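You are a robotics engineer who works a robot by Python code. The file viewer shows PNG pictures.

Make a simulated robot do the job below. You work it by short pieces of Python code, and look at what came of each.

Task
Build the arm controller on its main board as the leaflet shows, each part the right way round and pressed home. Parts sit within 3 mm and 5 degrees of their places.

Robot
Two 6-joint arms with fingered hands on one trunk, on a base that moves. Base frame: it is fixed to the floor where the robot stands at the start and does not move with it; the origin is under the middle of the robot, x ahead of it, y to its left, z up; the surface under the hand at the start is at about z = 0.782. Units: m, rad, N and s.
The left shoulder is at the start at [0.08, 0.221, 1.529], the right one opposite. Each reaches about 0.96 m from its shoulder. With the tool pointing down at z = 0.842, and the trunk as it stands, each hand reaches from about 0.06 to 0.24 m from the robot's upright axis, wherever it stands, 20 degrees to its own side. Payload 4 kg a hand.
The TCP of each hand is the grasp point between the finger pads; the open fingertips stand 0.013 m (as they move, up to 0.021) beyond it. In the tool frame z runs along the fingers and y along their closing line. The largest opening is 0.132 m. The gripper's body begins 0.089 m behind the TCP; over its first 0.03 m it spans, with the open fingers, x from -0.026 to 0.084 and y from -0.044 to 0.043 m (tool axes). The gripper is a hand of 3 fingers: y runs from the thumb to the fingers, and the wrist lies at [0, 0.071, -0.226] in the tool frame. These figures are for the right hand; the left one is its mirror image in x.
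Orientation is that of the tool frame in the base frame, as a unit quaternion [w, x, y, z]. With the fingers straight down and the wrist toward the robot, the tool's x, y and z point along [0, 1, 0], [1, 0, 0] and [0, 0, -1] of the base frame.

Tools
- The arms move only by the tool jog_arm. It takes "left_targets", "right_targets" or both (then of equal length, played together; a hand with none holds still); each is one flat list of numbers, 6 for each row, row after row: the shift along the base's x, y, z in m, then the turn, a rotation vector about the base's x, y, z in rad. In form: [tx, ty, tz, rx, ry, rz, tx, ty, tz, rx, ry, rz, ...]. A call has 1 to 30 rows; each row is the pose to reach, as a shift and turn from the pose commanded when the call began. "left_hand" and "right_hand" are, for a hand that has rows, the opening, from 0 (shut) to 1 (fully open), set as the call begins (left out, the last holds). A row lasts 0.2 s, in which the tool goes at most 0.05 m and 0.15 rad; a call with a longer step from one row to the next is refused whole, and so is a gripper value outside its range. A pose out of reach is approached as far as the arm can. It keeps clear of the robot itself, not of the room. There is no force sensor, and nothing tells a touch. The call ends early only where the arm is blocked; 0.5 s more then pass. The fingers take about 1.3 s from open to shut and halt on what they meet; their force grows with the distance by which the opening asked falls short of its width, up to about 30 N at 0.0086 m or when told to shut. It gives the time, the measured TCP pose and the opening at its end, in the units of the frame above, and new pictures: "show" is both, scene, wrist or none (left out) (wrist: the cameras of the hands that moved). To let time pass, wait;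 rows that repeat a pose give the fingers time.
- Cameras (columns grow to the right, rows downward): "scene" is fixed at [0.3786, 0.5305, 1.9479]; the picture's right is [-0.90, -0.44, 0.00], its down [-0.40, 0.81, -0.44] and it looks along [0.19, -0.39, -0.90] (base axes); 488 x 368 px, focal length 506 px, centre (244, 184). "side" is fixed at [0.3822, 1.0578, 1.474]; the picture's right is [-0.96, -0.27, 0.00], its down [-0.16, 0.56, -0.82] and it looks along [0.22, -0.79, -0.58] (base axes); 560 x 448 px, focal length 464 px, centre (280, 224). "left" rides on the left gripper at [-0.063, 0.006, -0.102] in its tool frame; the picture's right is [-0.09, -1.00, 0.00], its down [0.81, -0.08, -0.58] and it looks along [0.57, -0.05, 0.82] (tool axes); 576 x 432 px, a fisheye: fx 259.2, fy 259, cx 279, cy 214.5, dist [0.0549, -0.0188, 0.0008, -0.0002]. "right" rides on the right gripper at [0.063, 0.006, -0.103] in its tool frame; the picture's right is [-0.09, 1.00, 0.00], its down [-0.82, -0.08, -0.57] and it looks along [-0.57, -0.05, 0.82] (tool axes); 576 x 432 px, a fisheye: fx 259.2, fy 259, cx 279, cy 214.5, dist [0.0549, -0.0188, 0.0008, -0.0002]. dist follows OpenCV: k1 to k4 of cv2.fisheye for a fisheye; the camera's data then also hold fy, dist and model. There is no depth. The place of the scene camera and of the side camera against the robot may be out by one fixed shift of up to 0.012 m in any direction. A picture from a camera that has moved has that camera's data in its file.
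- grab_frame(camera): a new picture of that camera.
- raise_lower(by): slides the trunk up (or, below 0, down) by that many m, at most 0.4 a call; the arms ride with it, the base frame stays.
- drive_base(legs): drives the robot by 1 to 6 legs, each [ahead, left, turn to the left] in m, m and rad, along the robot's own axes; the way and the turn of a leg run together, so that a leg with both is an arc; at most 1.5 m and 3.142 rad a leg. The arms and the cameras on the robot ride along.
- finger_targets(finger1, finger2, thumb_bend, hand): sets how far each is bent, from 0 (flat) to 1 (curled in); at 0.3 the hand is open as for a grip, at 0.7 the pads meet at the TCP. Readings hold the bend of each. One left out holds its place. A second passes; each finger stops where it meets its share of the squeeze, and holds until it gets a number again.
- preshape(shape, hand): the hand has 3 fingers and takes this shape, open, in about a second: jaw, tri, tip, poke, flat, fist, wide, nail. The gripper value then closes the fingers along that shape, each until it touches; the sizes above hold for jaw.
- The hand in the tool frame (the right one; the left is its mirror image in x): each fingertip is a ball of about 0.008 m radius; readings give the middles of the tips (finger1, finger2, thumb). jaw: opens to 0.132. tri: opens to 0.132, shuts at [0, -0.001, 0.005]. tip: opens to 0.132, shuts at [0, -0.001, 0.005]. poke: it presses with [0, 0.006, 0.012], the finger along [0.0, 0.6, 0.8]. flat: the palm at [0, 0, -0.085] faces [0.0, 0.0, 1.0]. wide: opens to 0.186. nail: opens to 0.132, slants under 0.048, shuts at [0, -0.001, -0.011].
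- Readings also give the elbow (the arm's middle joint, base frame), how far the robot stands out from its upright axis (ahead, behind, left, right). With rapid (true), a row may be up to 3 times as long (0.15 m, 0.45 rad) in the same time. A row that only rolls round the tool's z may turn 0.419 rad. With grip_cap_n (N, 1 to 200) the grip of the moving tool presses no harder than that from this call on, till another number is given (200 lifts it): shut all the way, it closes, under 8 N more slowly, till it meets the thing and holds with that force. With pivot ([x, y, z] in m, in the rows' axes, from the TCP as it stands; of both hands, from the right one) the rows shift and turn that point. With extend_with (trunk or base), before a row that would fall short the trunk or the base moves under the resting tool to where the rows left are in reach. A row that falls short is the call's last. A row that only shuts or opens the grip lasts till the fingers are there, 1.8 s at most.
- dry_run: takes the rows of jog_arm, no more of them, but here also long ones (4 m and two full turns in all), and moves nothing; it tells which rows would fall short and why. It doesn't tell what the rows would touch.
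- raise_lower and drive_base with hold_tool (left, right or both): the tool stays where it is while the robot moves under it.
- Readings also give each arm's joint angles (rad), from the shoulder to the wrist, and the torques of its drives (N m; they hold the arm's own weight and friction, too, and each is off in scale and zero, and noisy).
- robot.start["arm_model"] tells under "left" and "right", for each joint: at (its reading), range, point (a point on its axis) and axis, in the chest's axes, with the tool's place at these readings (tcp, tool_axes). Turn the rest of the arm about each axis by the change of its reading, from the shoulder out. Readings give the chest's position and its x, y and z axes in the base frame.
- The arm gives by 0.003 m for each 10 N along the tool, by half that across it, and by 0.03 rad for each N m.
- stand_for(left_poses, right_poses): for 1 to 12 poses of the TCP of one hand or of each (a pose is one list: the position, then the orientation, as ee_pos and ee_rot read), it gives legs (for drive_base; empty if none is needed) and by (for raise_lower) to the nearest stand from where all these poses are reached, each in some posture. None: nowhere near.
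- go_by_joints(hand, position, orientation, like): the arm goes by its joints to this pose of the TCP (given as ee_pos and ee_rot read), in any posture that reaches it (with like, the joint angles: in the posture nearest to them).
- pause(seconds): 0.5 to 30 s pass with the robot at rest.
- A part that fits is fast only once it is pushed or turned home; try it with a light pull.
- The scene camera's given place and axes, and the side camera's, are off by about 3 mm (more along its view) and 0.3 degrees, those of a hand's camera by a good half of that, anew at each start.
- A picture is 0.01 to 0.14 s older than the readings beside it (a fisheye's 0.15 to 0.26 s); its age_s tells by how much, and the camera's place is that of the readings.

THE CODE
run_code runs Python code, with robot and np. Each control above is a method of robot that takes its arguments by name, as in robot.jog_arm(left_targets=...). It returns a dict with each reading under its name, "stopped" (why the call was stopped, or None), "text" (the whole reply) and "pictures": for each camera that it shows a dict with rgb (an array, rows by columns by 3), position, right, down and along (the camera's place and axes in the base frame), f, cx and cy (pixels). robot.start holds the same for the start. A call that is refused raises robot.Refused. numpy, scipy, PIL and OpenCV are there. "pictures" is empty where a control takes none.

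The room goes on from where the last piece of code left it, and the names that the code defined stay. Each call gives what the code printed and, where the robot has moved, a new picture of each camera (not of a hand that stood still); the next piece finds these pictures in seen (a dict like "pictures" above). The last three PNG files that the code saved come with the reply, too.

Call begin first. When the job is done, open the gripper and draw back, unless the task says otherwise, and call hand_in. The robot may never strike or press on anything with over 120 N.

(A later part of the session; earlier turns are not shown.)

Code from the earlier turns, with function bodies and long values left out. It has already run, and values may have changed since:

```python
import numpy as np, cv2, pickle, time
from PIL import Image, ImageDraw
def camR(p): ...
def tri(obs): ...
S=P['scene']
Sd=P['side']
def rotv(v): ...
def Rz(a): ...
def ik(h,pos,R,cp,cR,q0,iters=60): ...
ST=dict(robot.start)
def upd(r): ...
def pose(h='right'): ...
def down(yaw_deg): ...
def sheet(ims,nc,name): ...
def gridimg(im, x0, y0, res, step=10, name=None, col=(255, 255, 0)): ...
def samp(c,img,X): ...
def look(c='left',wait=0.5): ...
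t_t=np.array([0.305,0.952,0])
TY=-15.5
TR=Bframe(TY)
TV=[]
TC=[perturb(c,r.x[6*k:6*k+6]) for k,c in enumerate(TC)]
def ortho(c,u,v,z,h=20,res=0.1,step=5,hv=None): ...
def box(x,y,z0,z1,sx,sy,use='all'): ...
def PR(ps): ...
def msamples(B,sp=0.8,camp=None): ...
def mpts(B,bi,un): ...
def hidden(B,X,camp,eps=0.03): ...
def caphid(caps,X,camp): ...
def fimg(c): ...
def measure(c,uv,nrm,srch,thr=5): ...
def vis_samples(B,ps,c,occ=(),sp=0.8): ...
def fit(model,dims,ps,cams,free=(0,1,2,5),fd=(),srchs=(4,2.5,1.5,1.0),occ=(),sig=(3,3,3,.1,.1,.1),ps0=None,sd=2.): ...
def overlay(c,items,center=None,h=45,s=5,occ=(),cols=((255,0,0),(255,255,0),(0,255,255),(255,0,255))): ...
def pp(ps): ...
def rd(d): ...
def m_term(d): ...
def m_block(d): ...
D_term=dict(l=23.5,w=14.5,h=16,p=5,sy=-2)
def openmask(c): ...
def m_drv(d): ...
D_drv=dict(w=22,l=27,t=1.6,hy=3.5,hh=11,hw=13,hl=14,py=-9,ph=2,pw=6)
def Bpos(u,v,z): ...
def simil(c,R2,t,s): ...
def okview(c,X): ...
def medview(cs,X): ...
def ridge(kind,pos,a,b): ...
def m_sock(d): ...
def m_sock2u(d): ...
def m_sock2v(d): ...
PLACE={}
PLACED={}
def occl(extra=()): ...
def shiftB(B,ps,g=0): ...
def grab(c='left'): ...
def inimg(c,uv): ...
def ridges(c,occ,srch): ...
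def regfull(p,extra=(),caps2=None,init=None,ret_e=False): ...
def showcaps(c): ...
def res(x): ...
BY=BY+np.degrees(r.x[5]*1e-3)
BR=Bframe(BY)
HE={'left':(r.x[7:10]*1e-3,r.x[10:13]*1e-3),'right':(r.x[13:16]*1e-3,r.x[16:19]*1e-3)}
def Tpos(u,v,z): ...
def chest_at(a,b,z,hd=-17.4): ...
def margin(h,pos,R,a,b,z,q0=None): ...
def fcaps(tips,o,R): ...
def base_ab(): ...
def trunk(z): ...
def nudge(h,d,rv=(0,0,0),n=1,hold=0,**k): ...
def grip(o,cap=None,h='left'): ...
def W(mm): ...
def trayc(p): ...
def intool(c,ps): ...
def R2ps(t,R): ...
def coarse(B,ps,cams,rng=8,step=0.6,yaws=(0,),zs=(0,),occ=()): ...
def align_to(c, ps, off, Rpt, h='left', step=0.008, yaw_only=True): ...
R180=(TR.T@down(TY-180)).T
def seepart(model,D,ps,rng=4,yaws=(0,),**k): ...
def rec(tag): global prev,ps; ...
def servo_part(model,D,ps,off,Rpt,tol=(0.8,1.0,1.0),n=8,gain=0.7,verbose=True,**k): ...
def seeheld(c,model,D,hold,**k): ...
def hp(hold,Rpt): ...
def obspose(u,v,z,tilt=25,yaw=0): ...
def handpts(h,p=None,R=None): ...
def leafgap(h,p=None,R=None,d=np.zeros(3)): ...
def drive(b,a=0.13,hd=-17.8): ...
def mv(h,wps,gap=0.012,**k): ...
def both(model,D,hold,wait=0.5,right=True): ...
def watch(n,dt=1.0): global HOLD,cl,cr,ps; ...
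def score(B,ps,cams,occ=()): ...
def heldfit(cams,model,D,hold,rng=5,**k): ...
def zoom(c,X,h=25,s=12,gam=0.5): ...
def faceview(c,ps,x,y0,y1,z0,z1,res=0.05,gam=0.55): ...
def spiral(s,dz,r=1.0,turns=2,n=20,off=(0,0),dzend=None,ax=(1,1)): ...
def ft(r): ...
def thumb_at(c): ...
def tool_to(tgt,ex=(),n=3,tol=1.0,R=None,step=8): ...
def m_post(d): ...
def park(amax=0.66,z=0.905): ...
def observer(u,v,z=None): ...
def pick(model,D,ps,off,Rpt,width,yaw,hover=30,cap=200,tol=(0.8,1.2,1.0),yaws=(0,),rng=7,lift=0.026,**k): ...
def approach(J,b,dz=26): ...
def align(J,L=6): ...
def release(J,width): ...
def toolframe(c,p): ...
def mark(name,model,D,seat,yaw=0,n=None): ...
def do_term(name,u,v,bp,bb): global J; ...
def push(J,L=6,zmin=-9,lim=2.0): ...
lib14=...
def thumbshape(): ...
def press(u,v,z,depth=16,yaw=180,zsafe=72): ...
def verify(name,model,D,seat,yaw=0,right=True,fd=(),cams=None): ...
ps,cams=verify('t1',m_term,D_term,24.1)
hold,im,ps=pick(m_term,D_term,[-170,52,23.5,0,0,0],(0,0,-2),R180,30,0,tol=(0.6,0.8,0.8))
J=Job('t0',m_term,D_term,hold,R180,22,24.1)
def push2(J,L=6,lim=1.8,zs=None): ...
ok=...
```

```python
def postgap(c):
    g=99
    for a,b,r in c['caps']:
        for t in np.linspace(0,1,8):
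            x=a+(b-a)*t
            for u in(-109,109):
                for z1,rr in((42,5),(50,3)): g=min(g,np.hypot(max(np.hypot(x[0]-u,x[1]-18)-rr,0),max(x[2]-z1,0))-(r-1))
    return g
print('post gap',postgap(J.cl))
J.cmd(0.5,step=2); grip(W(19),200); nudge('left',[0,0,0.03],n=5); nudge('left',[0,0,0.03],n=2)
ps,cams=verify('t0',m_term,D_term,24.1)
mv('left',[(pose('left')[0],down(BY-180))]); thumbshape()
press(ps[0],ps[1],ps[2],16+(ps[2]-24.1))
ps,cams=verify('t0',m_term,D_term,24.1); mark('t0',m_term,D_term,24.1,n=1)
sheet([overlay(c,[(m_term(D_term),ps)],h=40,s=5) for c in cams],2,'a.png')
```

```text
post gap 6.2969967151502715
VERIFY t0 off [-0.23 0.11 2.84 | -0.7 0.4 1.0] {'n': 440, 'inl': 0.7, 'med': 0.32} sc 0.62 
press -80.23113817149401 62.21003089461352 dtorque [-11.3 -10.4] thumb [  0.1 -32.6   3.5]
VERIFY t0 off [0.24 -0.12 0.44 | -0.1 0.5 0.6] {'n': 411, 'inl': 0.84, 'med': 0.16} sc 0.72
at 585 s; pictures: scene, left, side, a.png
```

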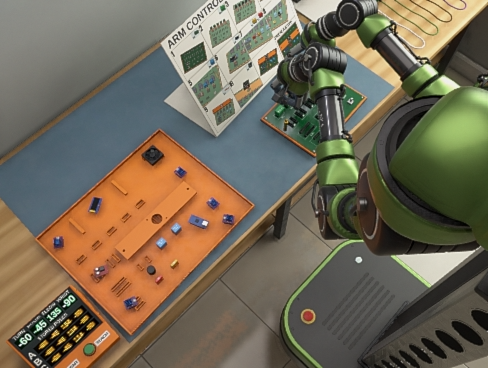

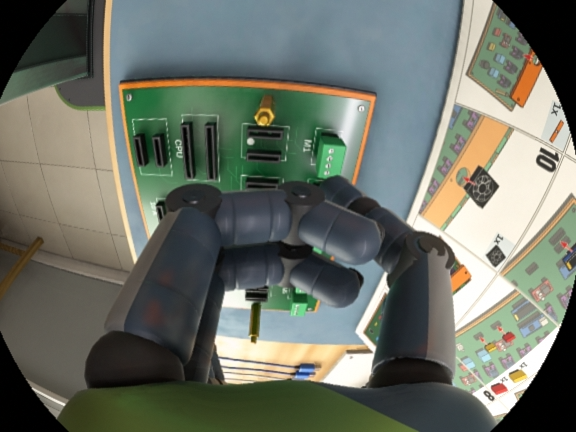

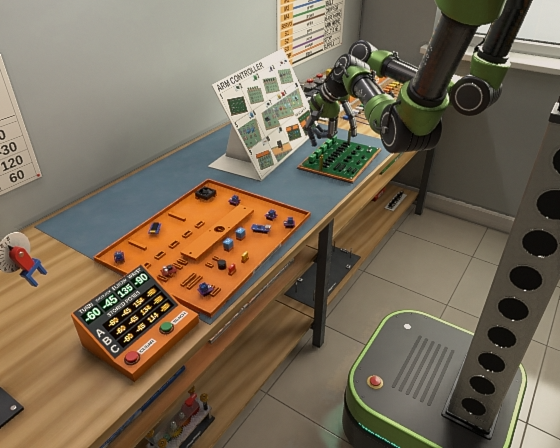

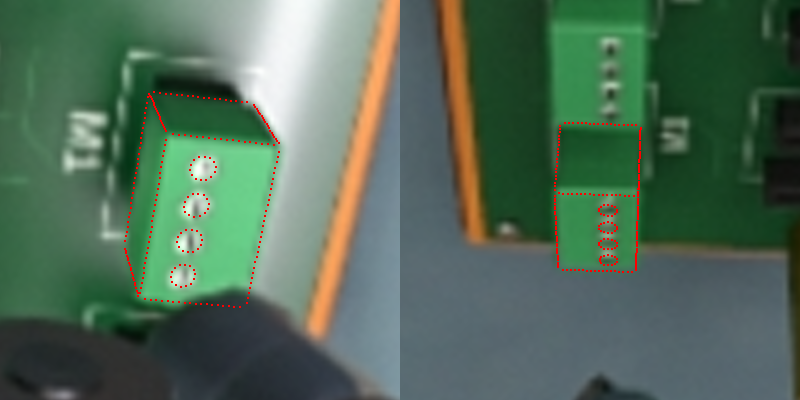

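```python
park(); drive(0.03); observer(80,62)
for nm in('t2','t3','t4'):
    press(*PLACE[nm],24.1,16); ps,cams=verify(nm,m_term,D_term,24.1)
park()
TC2=[]
for c,p in zip(TC,TV):
    Rt=p['tcp'][1]; c=dict(c); c['position']=c['position']+TR.T@Rt@HE['left'][0]*1000; M=TR.T@Rt@rotv(HE['left'][1])@Rt.T@TR@camR(c); c['right'],c['down'],c['along']=M.T; TC2.append(c)
sheet([ortho(TC2[k],u,v,z,h=24,res=0.13) for k,u,v,z in [(8,152,38,9),(2,162,-84,9),(2,140,-143,9),(0,-160,-117,12),(6,-170,123,9),(2,88,-93,9),(5,-156,-10,12),(7,-50,125,9)]],4,'a.png')
```

```text
base [  0.132   0.03  -17.934] None
press 0 62.1 dtorque [-14.  -10.8] thumb [  0.3 -22.7   4.1]
VERIFY t2 off [0.25 -0.04 -0.31 | 0.0 0.1 1.0] {'n': 348, 'inl': 0.84, 'med': 0.21} sc 0.73 
press 40 62.1 dtorque [-12.3  -8.8] thumb [  0.2 -24.4   4. ]
VERIFY t3 off [0.21 -0.04 -0.30 | -0.3 0.3 1.2] {'n': 370, 'inl': 0.81, 'med': 0.2} sc 0.72 
press 80 62.1 dtorque [-12.4  -9. ] thumb [  0.2 -23.2   3. ]
VERIFY t4 off [0.22 -0.05 -0.14 | -0.6 -0.2 0.6] {'n': 433, 'inl': 0.87, 'med': 0.22} sc 0.74
at 624 s; pictures: scene, right, left, side, a.png
```

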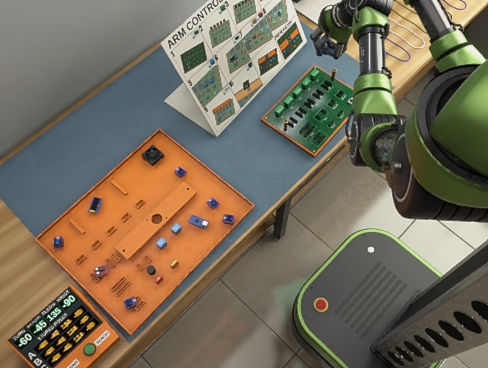

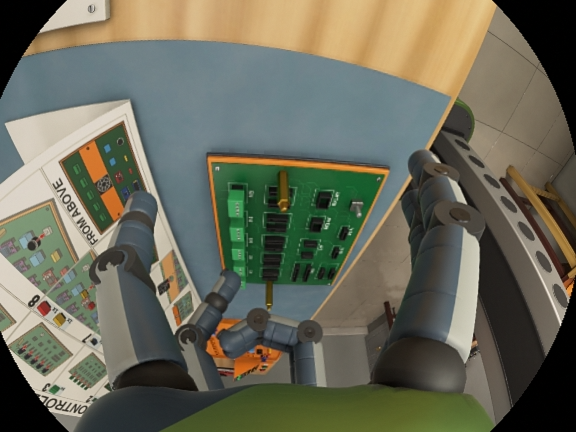

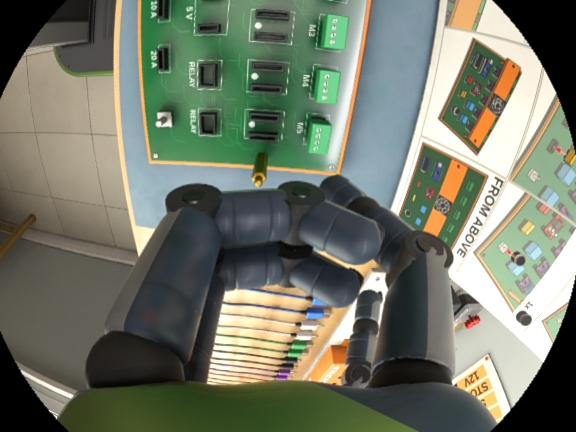

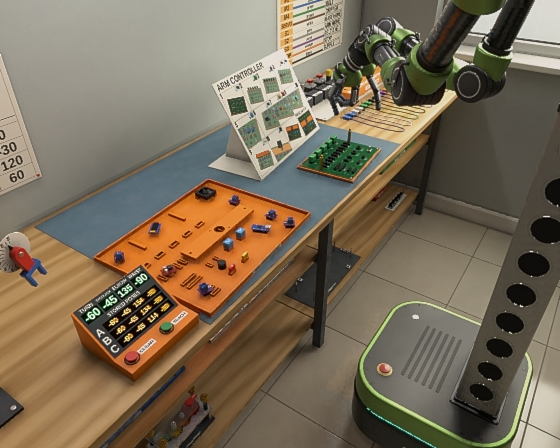

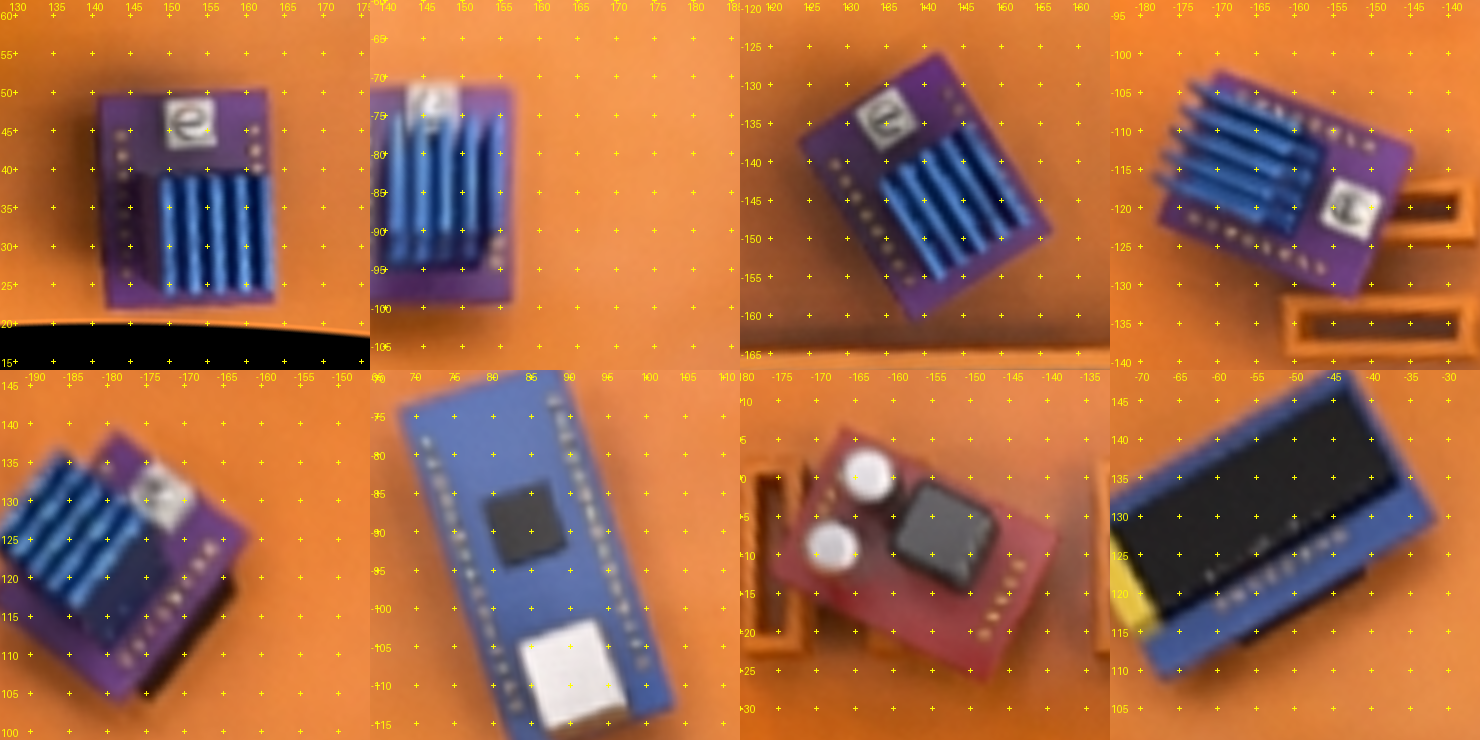

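```python
upd(robot.preshape(shape='jaw',hand='left')); grip(W(12))
observer(80,40); mv('left',[(Bpos(100,45,100),down(BY-180)),(Bpos(100,45,82),down(BY-180))])
cl=regfull(look('left')); cr=regfull(grab('right'),caps2=cl['caps']); o,R=toolframe(cl,cl['raw']); print(cl['raw']['tips']*1000)
def toolview(c,o,R,ax,val,a0,a1,z0,z1,res=0.07):
    a,b=np.meshgrid(np.arange(a0,a1,res),np.arange(z0,z1,res)); X=np.stack([np.full_like(a,val),a,b] if ax==0 else [a,np.full_like(a,val),b],-1)@R.T+o
    return gridimg((255*(samp(c,c['rgb'],X)/255.)**0.7).astype(np.uint8),a0,-z0,res,5)
ims=[toolview(cr,o,R,0,12,-28,28,-15,22),toolview(cr,o,R,0,0,-28,28,-15,22)]
mv('left',[(Bpos(90,45,84),down(BY-180+55))]); cl=regfull(look('left')); cr=regfull(grab('right'),caps2=cl['caps']); o,R=toolframe(cl,cl['raw'])
ims+=[toolview(cr,o,R,1,14,-28,28,-15,22),zoom(cr,o,33,12,0.7)[130:130+ims[0].shape[0],:].copy()]
ims[3]=cv2.resize(ims[3],ims[0].shape[1::-1]); sheet(ims,2,'a.png')
mv('left',[(Bpos(40,40,110),down(BY-180))]); park()
def m_drv(d): return [box(0,0,-d['t'],0,d['w'],d['l']),box(0,d['hy'],0,d['hh'],d['hw'],d['hl'],'nobot'),box(0,d['py'],0,d['ph'],d['pw'],d['pw'],'top')]+[box(s*8.65,0,-d['t']-d['pl'],-d['t'],2.6,d['pn'],'notop') for s in(-1,1)]
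D_drv=dict(w=21.3,l=27.2,t=1.6,hy=3.5,hh=13,hw=13,hl=14,py=-9.3,ph=2,pw=6,pl=6,pn=20.3)
DP={}; ims=[]
for nm,p0,ks in [('A',[152,36,9,0,0,np.radians(181)],(8,3,2)),('B',[146,-85,9,0,0,np.pi],(2,3,1)),('C',[140,-143,9,0,0,np.radians(210)],(2,1)),('D',[-161,-117,12,0,0,np.radians(68)],(0,1,5)),('E',[-178,121,9,0,0,np.radians(144)],(6,5,7))]:
    cs=[TC2[k] for k in ks]; ps,d,inf=fit(m_drv,D_drv,p0,cs,free=(0,1,2,3,4,5) if nm=='D' else (0,1,2,5),fd=('w','l','hy','hh','hw','hl','py','ph'),srchs=(3,2,1.3,1)); DP[nm]=ps; print(nm,pp(ps),rd(d),inf)
    ims+=[overlay(c,[(m_drv(d),ps)],h=32,s=5) for c in cs[:2]]
sheet(ims,5,'b.png')
```

```text
[[-12.1  14.2   5.4]
 [ 11.9  13.9   5.3]
 [  0.3 -14.6   4.1]]
Traceback (most recent call last):
  File "code67", line 9, in <module>
    mv('left',[(Bpos(90,45,84),down(BY-180+55))]); cl=regfull(look('left')); cr=regfull(grab('right'),caps2=cl['caps']); o,R=toolframe(cl,cl['raw'])
    ~~^^^^^^^^^^^^^^^^^^^^^^^^^^^^^^^^^^^^^^^^^^^
AssertionError: {'err': 0.0061, 'minmargin': 0.06, 'endmargin': 0.06, 'maxstep': np.float64(0.25), 'q': array([-0.8537,  1.0532,  0.    ,  0.0959, -0.6583, -1.4336, -1.0627]), 'n': 9}
at 631 s; pictures: scene, right, left, side
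```

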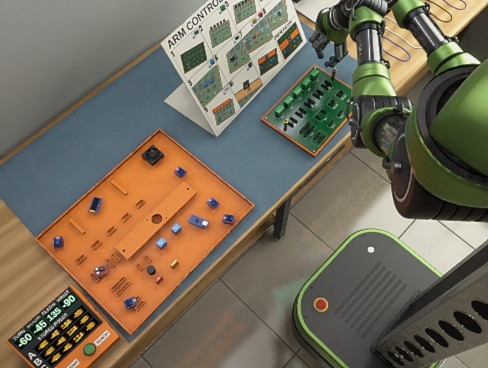

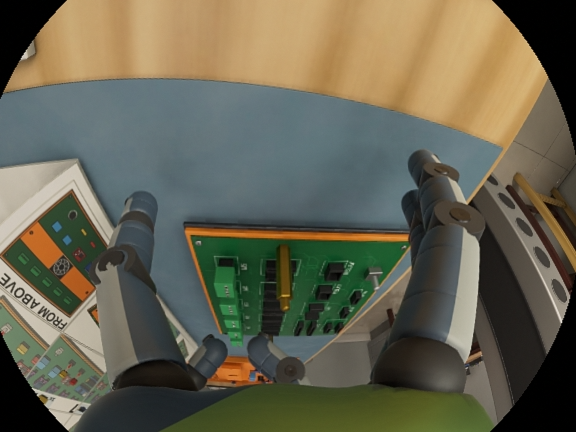

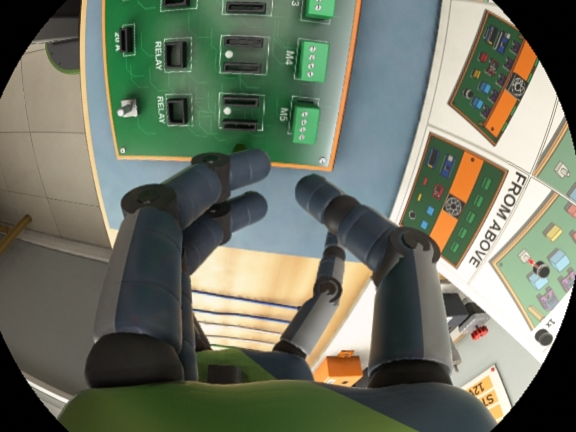

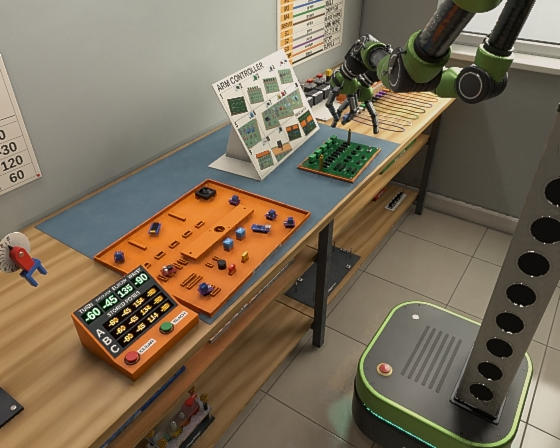

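```python
mv('left',[(Bpos(90,45,84),down(BY-180-45))]); cl=regfull(look('left')); cr=regfull(grab('right'),caps2=cl['caps']); o,R=toolframe(cl,cl['raw'])
ims+=[toolview(cr,o,R,1,14,-28,28,-15,22),toolview(cr,o,R,1,-14,-28,28,-15,22)]
sheet(ims,2,'a.png')
mv('left',[(Bpos(40,40,110),down(BY-180))]); park()
def m_drv(d): return [box(0,0,-d['t'],0,d['w'],d['l']),box(0,d['hy'],0,d['hh'],d['hw'],d['hl'],'nobot'),box(0,d['py'],0,d['ph'],d['pw'],d['pw'],'top')]+[box(s*8.65,0,-d['t']-d['pl'],-d['t'],2.6,d['pn'],'notop') for s in(-1,1)]
D_drv=dict(w=21.3,l=27.2,t=1.6,hy=3.5,hh=13,hw=13,hl=14,py=-9.3,ph=2,pw=6,pl=6,pn=20.3)
DP={}; ims=[]
for nm,p0,ks in [('A',[152,36,9,0,0,np.radians(181)],(8,3,2)),('B',[146,-85,9,0,0,np.pi],(2,3,1)),('C',[140,-143,9,0,0,np.radians(210)],(2,1)),('D',[-161,-117,12,0,0,np.radians(68)],(0,1,5)),('E',[-178,121,9,0,0,np.radians(144)],(6,5,7))]:
    cs=[TC2[k] for k in ks]; ps,d,inf=fit(m_drv,D_drv,p0,cs,free=(0,1,2,3,4,5) if nm=='D' else (0,1,2,5),fd=('w','l','hy','hh','hw','hl','py','ph'),srchs=(3,2,1.3,1)); DP[nm]=ps; print(nm,pp(ps),rd(d),inf)
    ims+=[overlay(c,[(m_drv(d),ps)],h=32,s=5) for c in cs[:2]]
sheet(ims,5,'b.png')
```

```text
Traceback (most recent call last):
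  File "code68", line 2, in <module>
    mv('left',[(Bpos(90,45,84),down(BY-180-45))]); cl=regfull(look('left')); cr=regfull(grab('right'),caps2=cl['caps']); o,R=toolframe(cl,cl['raw'])
    ~~^^^^^^^^^^^^^^^^^^^^^^^^^^^^^^^^^^^^^^^^^^^
AssertionError: {'err': 0.0275, 'minmargin': 0.0, 'endmargin': 0.0, 'maxstep': np.float64(0.14), 'q': array([-0.7517,  0.5066,  0.    ,  1.1147, -0.0309, -0.9221, -3.002 ]), 'n': 8}
at 631 s; pictures: none, as the robot has not moved
```

```python
mv('left',[(Bpos(65,25,84),down(BY-180+42))]); cl=regfull(look('left')); cr=regfull(grab('right'),caps2=cl['caps']); o,R=toolframe(cl,cl['raw'])
ims+=[toolview(cr,o,R,1,14,-28,28,-15,22),toolview(cr,o,R,1,-14,-28,28,-15,22)]
sheet(ims,2,'a.png')
mv('left',[(Bpos(40,40,110),down(BY-180))]); park()
def m_drv(d): return [box(0,0,-d['t'],0,d['w'],d['l']),box(0,d['hy'],0,d['hh'],d['hw'],d['hl'],'nobot'),box(0,d['py'],0,d['ph'],d['pw'],d['pw'],'top')]+[box(s*8.65,0,-d['t']-d['pl'],-d['t'],2.6,d['pn'],'notop') for s in(-1,1)]
D_drv=dict(w=21.3,l=27.2,t=1.6,hy=3.5,hh=13,hw=13,hl=14,py=-9.3,ph=2,pw=6,pl=6,pn=20.3)
DP={}; ims=[]
for nm,p0,ks in [('A',[152,36,9,0,0,np.radians(181)],(8,3,2)),('B',[146,-85,9,0,0,np.pi],(2,3,1)),('C',[140,-143,9,0,0,np.radians(210)],(2,1)),('D',[-161,-117,12,0,0,np.radians(68)],(0,1,5)),('E',[-178,121,9,0,0,np.radians(144)],(6,5,7))]:
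    cs=[TC2[k] for k in ks]; ps,d,inf=fit(m_drv,D_drv,p0,cs,free=(0,1,2,3,4,5) if nm=='D' else (0,1,2,5),fd=('w','l','hy','hh','hw','hl','py','ph'),srchs=(3,2,1.3,1)); DP[nm]=ps; print(nm,pp(ps),rd(d),inf)
    ims+=[overlay(c,[(m_drv(d),ps)],h=32,s=5) for c in cs[:2]]
sheet(ims,5,'b.png')
```

```text
A [152.29 36.32 10.28 | 0.0 0.0 181.7] {'w': 21.55, 'l': 27.67, 't': 1.6, 'hy': 3.31, 'hh': 12.89, 'hw': 13.02, 'hl': 13.89, 'py': -9.75, 'ph': 0.99, 'pw': 6.0, 'pl': 6.0, 'pn': 20.3} {'n': 741, 'inl': 0.6, 'med': 0.28}
B [145.53 -85.61 7.73 | 0.0 0.0 179.4] {'w': 22.27, 'l': 27.14, 't': 1.6, 'hy': 3.53, 'hh': 12.72, 'hw': 12.1, 'hl': 14.08, 'py': -9.66, 'ph': 2.36, 'pw': 6.0, 'pl': 6.0, 'pn': 20.3} {'n': 546, 'inl': 0.63, 'med': 0.26}
C [140.06 -143.14 8.19 | 0.0 0.0 212.5] {'w': 22.26, 'l': 28.25, 't': 1.6, 'hy': 3.47, 'hh': 10.99, 'hw': 12.22, 'hl': 14.6, 'py': -9.91, 'ph': 1.18, 'pw': 6.0, 'pl': 6.0, 'pn': 20.3} {'n': 446, 'inl': 0.68, 'med': 0.17}
D [-162.05 -116.45 9.50 | 2.9 0.5 68.6] {'w': 22.09, 'l': 27.64, 't': 1.6, 'hy': 3.54, 'hh': 13.95, 'hw': 13.36, 'hl': 13.89, 'py': -10.07, 'ph': 4.43, 'pw': 6.0, 'pl': 6.0, 'pn': 20.3} {'n': 517, 'inl': 0.75, 'med': 0.2}
E [-178.18 120.77 10.12 | 0.0 0.0 142.2] {'w': 22.06, 'l': 27.88, 't': 1.6, 'hy': 3.04, 'hh': 13.06, 'hw': 12.45, 'hl': 13.9, 'py': -10.03, 'ph': 1.21, 'pw': 6.0, 'pl': 6.0, 'pn': 20.3} {'n': 794, 'inl': 0.65, 'med': 0.29}
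at 636 s; pictures: scene, right, left, side, a.png, b.png
```

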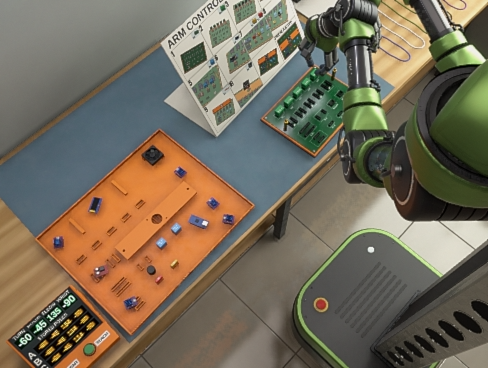

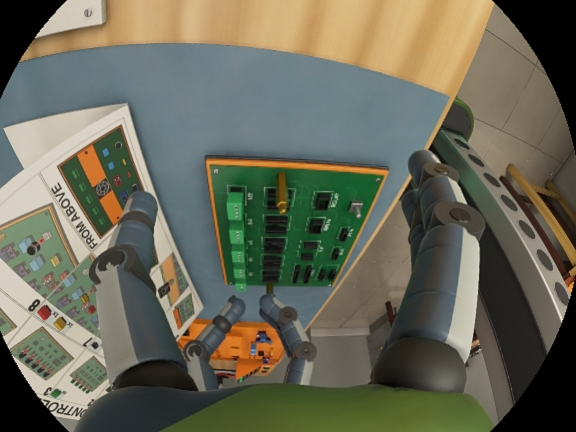

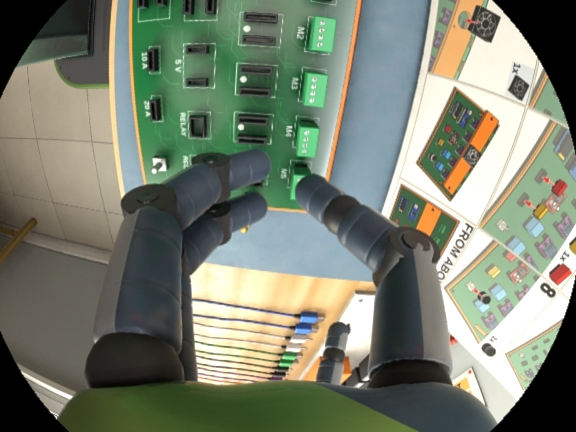

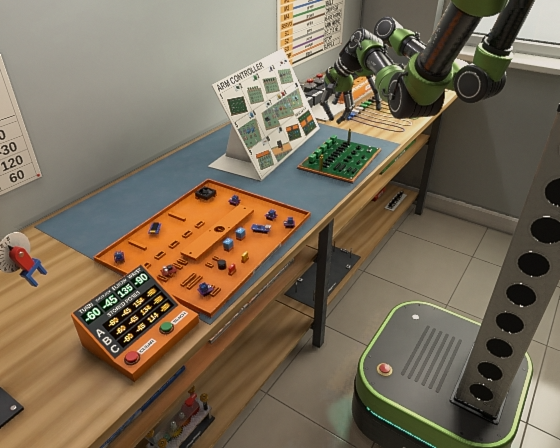

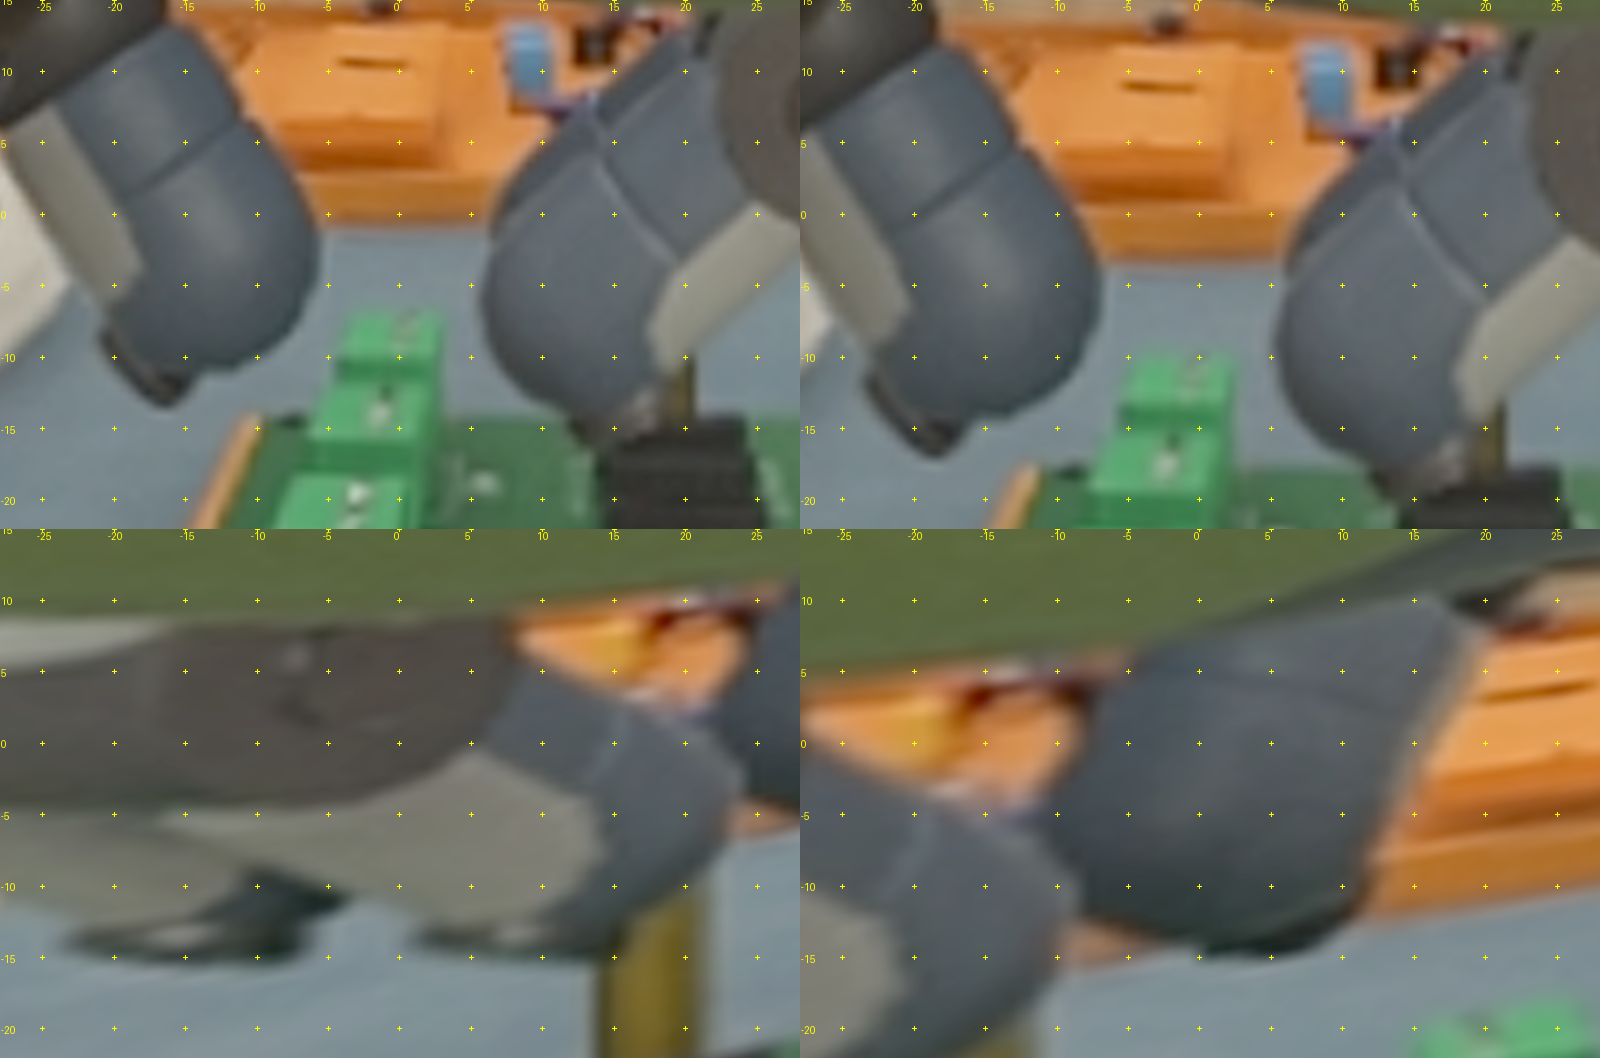

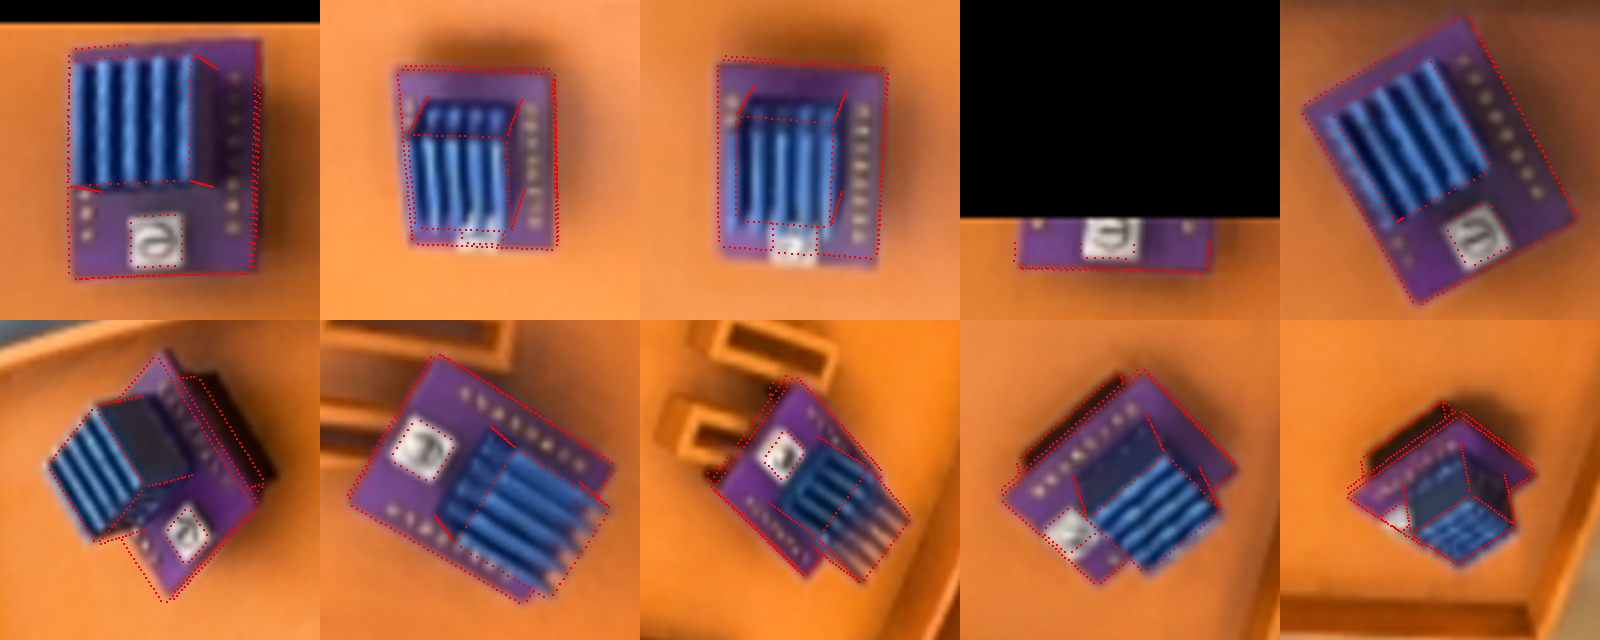

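```python
D_drv.update(w=22,l=27.7,hy=3.4,hh=13,hw=13,hl=14,py=-9.8,ph=2)
def beststand(poses,As=(0.10,0.14),bs=np.arange(-0.25,0.75,0.05),zs=(1.38,1.43,1.48,1.53,1.58),q0=[0,0.4,0,1.2,-0.5,-1.5,-1.3],top=3):
    out=[]
    for a in As:
        for b in bs:
            cp,cR=chest_at(a,b,0,-17.8); sh=cp+cR@[0.075,0.218,0]
            if not 0.25<np.linalg.norm((poses[0][0]-sh)[:2])<0.78: continue
            for z in zs:
                q=np.array(q0,float); q[0]=np.arctan2(*(cR.T@(poses[0][0]-sh))[1::-1]); mm=9
                for p,R in poses:
                    q,e,m=ik('left',p,R,cp+[0,0,z],cR,q,40); mm=min(mm,m if e<1e-3 else -1)
                    if mm<0: break
                if mm>0: out.append((round(mm,2),a,round(float(b),2),z,q.round(2).tolist()))
    out.sort(reverse=True); return out[:top]
t0_=time.time()
for nm,ps in DP.items():
    R=TR@Rz(ps[5])@R180.T; p=Tpos(ps[0],ps[1],27)
    print(nm,round(np.degrees(ps[5])+180)%360); 
    for o in beststand([(p,R),(p+[0,0,0.035],R)],As=(0.14,)): print('   ',o)
print(time.time()-t0_)
```

```text
A 2
B 359
    (0.17, 0.14, -0.0, 1.58, [0.18, 0.39, 0.0, 0.76, -0.1, -1.84, -0.14])
    (0.16, 0.14, 0.15, 1.58, [-0.14, 0.37, 0.0, 0.78, 0.11, -1.84, 0.16])
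    (0.15, 0.14, 0.1, 1.58, [-0.03, 0.36, 0.0, 0.81, 0.04, -1.86, 0.06])
C 32
    (0.49, 0.14, 0.45, 1.53, [-0.69, 0.44, 0.0, 0.84, 0.67, -1.52, 1.17])
    (0.46, 0.14, 0.35, 1.58, [-0.52, 0.31, 0.0, 0.88, 0.62, -1.54, 0.99])
    (0.44, 0.14, 0.5, 1.48, [-0.76, 0.5, 0.0, 0.89, 0.68, -1.56, 1.3])
D 249
    (1.06, 0.14, 0.2, 1.58, [0.36, -0.01, 0.0, 1.3, -0.67, -0.92, -1.94])
    (1.0, 0.14, 0.25, 1.58, [0.22, -0.05, 0.0, 1.34, -0.71, -1.01, -1.82])
    (0.95, 0.14, 0.2, 1.53, [0.36, -0.06, 0.0, 1.5, -0.61, -1.04, -2.05])
E 322
24.000146865844727
at 636 s; pictures: none, as the robot has not moved
```

```python
def Rpt_for(handyaw_rel): # hand yaw relative to the part (deg), tool pointing down
    return (TR.T@down(TY+handyaw_rel)).T
RC=Rpt_for(90)
STN=np.array([35,-122.])
for nm in 'ABCE':
    ps=DP[nm]; R=TR@Rz(ps[5])@RC.T; p=Tpos(ps[0],ps[1],27); R2=TR@Rz(np.radians(85))@RC.T; p2=Tpos(*STN,27); R3=TR@Rz(np.radians(85))@R180.T
    print(nm)
    for o in beststand([(p,R),(p+[0,0,0.075],R),(p2+[0,0,0.075],R2),(p2,R2)],As=(0.13,),zs=(1.38,1.43,1.48),top=2): print('   ',o)
print('station'); 
for o in beststand([(p2,R3),(p2+[0,0,0.08],R3)],As=(0.13,),zs=(1.43,1.48),top=8): print('   ',o)
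for k in('d0','d2','d4'):
    print(k,[(b,round(margin('left',Bpos(*PLACE[k],25),down(BY-180),0.13,b,1.46),2)) for b in(0,0.03,0.06,0.1,0.15)])
```

```text
A
    (0.01, 0.13, 0.35, 1.38, [-0.49, -0.13, 0.0, 1.91, -0.3, -1.15, -2.67])
    (0.01, 0.13, 0.25, 1.43, [-0.19, -0.22, 0.0, 1.85, -0.11, -0.94, -2.97])
B
    (0.03, 0.13, 0.4, 1.48, [-0.61, -0.05, 0.0, 1.53, -0.44, -0.92, -2.41])
    (0.02, 0.13, 0.25, 1.48, [-0.19, -0.21, 0.0, 1.69, -0.12, -0.79, -2.95])
C
E
    (0.62, 0.13, 0.5, 1.43, [-0.81, 0.11, 0.0, 1.5, -0.51, -1.12, -2.27])
    (0.54, 0.13, 0.55, 1.43, [-0.88, 0.22, 0.0, 1.36, -0.55, -1.13, -2.18])
station
    (0.77, 0.13, -0.15, 1.48, [0.65, 0.19, 0.0, 1.49, -0.55, -1.24, -2.2])
    (0.75, 0.13, -0.2, 1.48, [0.73, 0.28, 0.0, 1.37, -0.52, -1.17, -2.26])
    (0.7, 0.13, -0.1, 1.48, [0.55, 0.11, 0.0, 1.58, -0.58, -1.3, -2.13])
    (0.7, 0.13, -0.25, 1.48, [0.8, 0.38, 0.0, 1.21, -0.5, -1.09, -2.3])
    (0.67, 0.13, -0.2, 1.43, [0.73, 0.28, 0.0, 1.5, -0.5, -1.29, -2.33])
    (0.65, 0.13, -0.15, 1.43, [0.65, 0.19, 0.0, 1.62, -0.53, -1.36, -2.27])
    (0.63, 0.13, -0.05, 1.48, [0.44, 0.04, 0.0, 1.66, -0.62, -1.38, -2.04])
    (0.63, 0.13, -0.25, 1.43, [0.8, 0.38, 0.0, 1.36, -0.47, -1.22, -2.37])
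d0 [(0, 0.68), (0.03, 0.74), (0.06, 0.8), (0.1, 0.89), (0.15, 0.93)]
d2 [(0, 0.84), (0.03, 0.9), (0.06, 0.95), (0.1, 0.76), (0.15, -1)]
d4 [(0, 0.84), (0.03, 0.66), (0.06, 0.34), (0.1, -1), (0.15, -1)]
at 636 s; pictures: none, as the robot has not moved
```

```python
print('pendant top',tri([(S,np.array((210,858))/3),(Sd,np.array((352,660))/2.5)]))
def pick(model,D,ps,off,Rpt,width,hover=30,cap=200,tol=(0.6,0.8,0.7),yaws=(0,),rng=6,lift=0.026,close=True,ztop=0.90,**k):
    ps=np.array(ps,float); R=TR@Rz(ps[5])@Rpt.T; tcp=Tpos(*ps[:3])-R@np.array(off)/1000
    mv('left',[(tcp*[1,1,0]+[0,0,ztop],R),(tcp+[0,0,hover/1000],R)],hand=W(width))
    c,ps,inf=seepart(model,D,ps,rng,yaws,**k); print('found',pp(ps),inf); assert inf['inl']>0.5
    c,ps=servo_part(model,D,ps,np.array(off)+[0,0,15],Rpt,tol=(1.0,1.0,3),n=3,verbose=False,**k)
    c,ps=servo_part(model,D,ps,off,Rpt,tol=tol,n=6,gain=0.7,verbose=False,**k); hold=intool(c,ps); print('before grip',hp(hold,Rpt),pp(ps))
    if not close: return hold,overlay(c,[(model(D),ps)],h=50,s=6),ps
    return closelift(model,D,hold,Rpt,cap,lift)
def closelift(model,D,hold,Rpt,cap,lift=0.026):
    r=grip(0,cap); upd(robot.pause(seconds=0.5)); print('width',ST['left_grip_width'])
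    nudge('left',[0,0,lift],n=6)
    c=trayc(look()); ps2,d,inf=heldfit([c],model,D,hold,3,sig=(2,2,1,.06,.06,.06)); hold=intool(c,ps2); print('held',pp(ps2),hp(hold,Rpt),inf,ST['left_grip_width'])
    return hold,overlay(c,[(model(D),ps2)],h=50,s=6),ps2
trunk(1.47)
ps=DP['B'].copy(); ps[2]=9
R=TR@Rz(ps[5])@RC.T
mv('left',[(Tpos(280,-90,115),down(TY-130)),(Tpos(ps[0],ps[1],115),R)])
offC=RC@np.array([0,-3.4,0])+[0,0,14.5]
hold,im,ps=pick(m_drv,D_drv,ps,offC,RC,24,close=False,sig=(3,3,2,.1,.1,.1)); Image.fromarray(im).save('a.png')
```

```text
pendant top (array([0.842 , 0.4482, 0.8714]), [[-1.7, -0.3], [1.8, 0.4]])
found [145.03 -85.71 9.79 | 0.0 0.0 179.2] {'n': 240, 'inl': 0.78, 'med': 0.22}
before grip [0.38 -3.71 -14.96 | -0.1 0.0 -0.2] [144.76 -86.36 8.23 | 0.0 0.0 179.4]
at 649 s; pictures: scene, left, side, a.png
```

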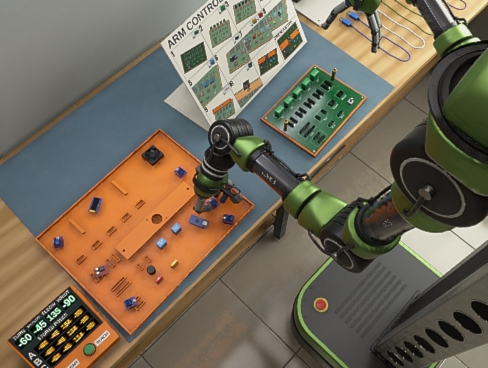

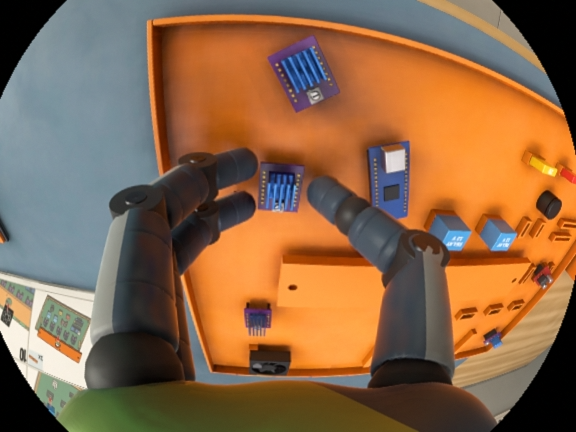

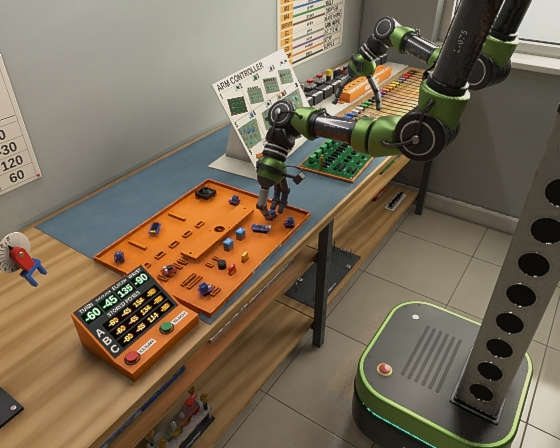

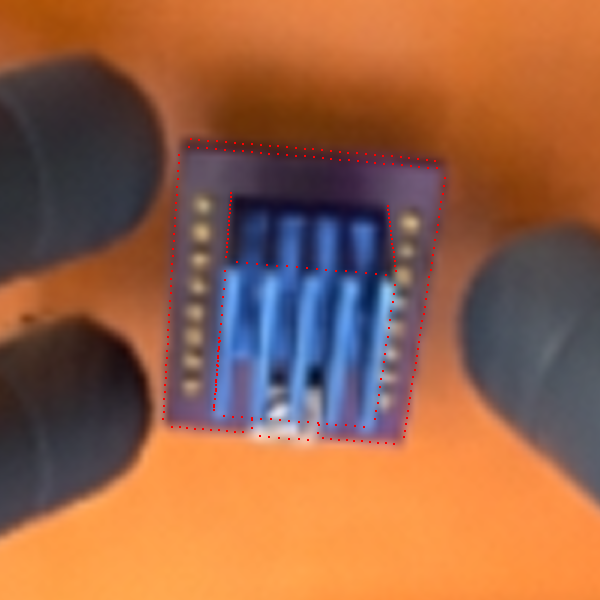

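```python
hold,im,ps=closelift(m_drv,D_drv,hold,RC,12); print(ST['left_fingertips']); Image.fromarray(im).save('a.png')
```

```text
width 0.0078
held [141.56 -85.78 33.18 | -4.4 -2.7 178.4] [1.35 -4.04 -15.41 | -4.4 -2.6 -1.1] {'n': 81, 'inl': 0.66, 'med': 0.2, 'sc': 0.6} 0.0055
[[-0.0118, 0.0116, 0.0055], [0.0124, 0.0124, 0.0047], [0.0, -0.0097, 0.0036]]
at 653 s; pictures: scene, left, side, a.png
```

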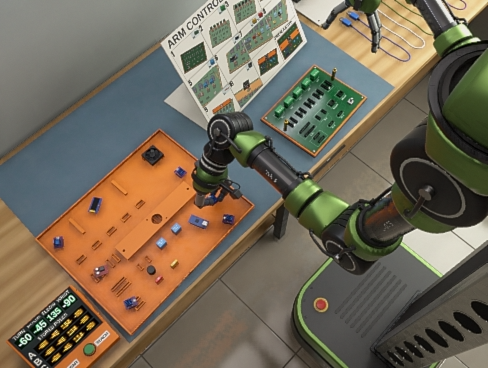

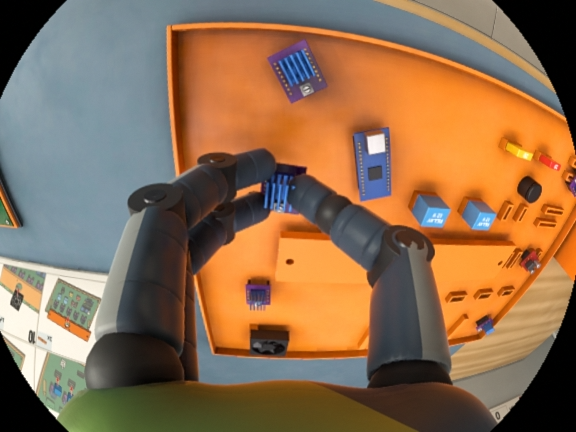

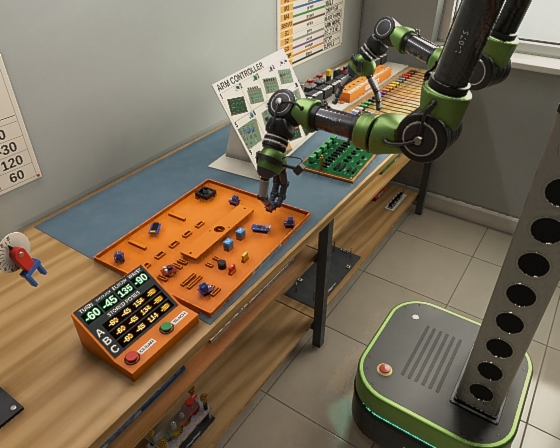

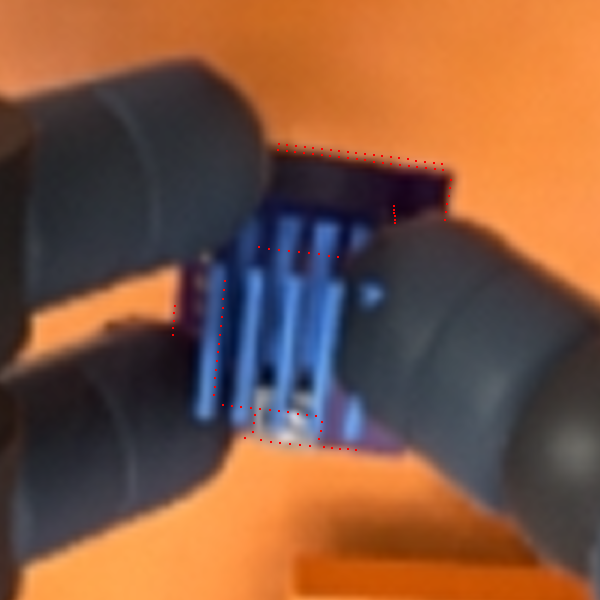

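```python
def carry_to_station(hold,Rpt,pyaw=85,b=0.47):
    p,R=pose('left'); R2=TR@Rz(np.radians(pyaw))@Rpt.T
    a0,b0,_=base_ab(); st=Tpos(*STN,115)
    mv('left',[(p*[1,1,0]+[0,0,0.90],R)],step=0.015)
    mv('left',[(st-t_t*(b-b0),R2)],step=0.02,astep=0.08)
    drive(b)
    mv('left',[(st,R2),(Tpos(*STN,9+14.5+14),R2)],step=0.015)
    c=trayc(look()); ps2,d,inf=heldfit([c],m_drv,D_drv,hold,3,sig=(2,2,1,.06,.06,.06)); print(pp(ps2),inf,ST['left_grip_width']); assert inf['inl']>0.4
    nudge('left',[0,0,(8.0-ps2[2])/1000],n=7); grip(W(24)); upd(robot.pause(seconds=0.5)); nudge('left',[0,0,0.03],n=4)
    p0=ps2.copy(); p0[2:5]=(9,0,0)
    c,ps,inf=seepart(m_drv,D_drv,p0,4,(-6,-3,0,3,6),sig=(3,3,2,.1,.1,.1)); print('set down',pp(ps),inf)
    return ps,overlay(c,[(m_drv(D_drv),ps)],h=40,s=6)
psS,im=carry_to_station(hold,RC); Image.fromarray(im).save('a.png')
```

```text
base [  0.123   0.467 -17.475] None
[36.34 -121.17 23.76 | 0.4 -6.2 84.9] {'n': 71, 'inl': 0.7, 'med': 0.14, 'sc': 0.62} 0.007
set down [35.87 -120.32 9.41 | 0.0 0.0 84.5] {'n': 254, 'inl': 0.75, 'med': 0.2}
at 670 s; pictures: scene, right, left, side, a.png
```

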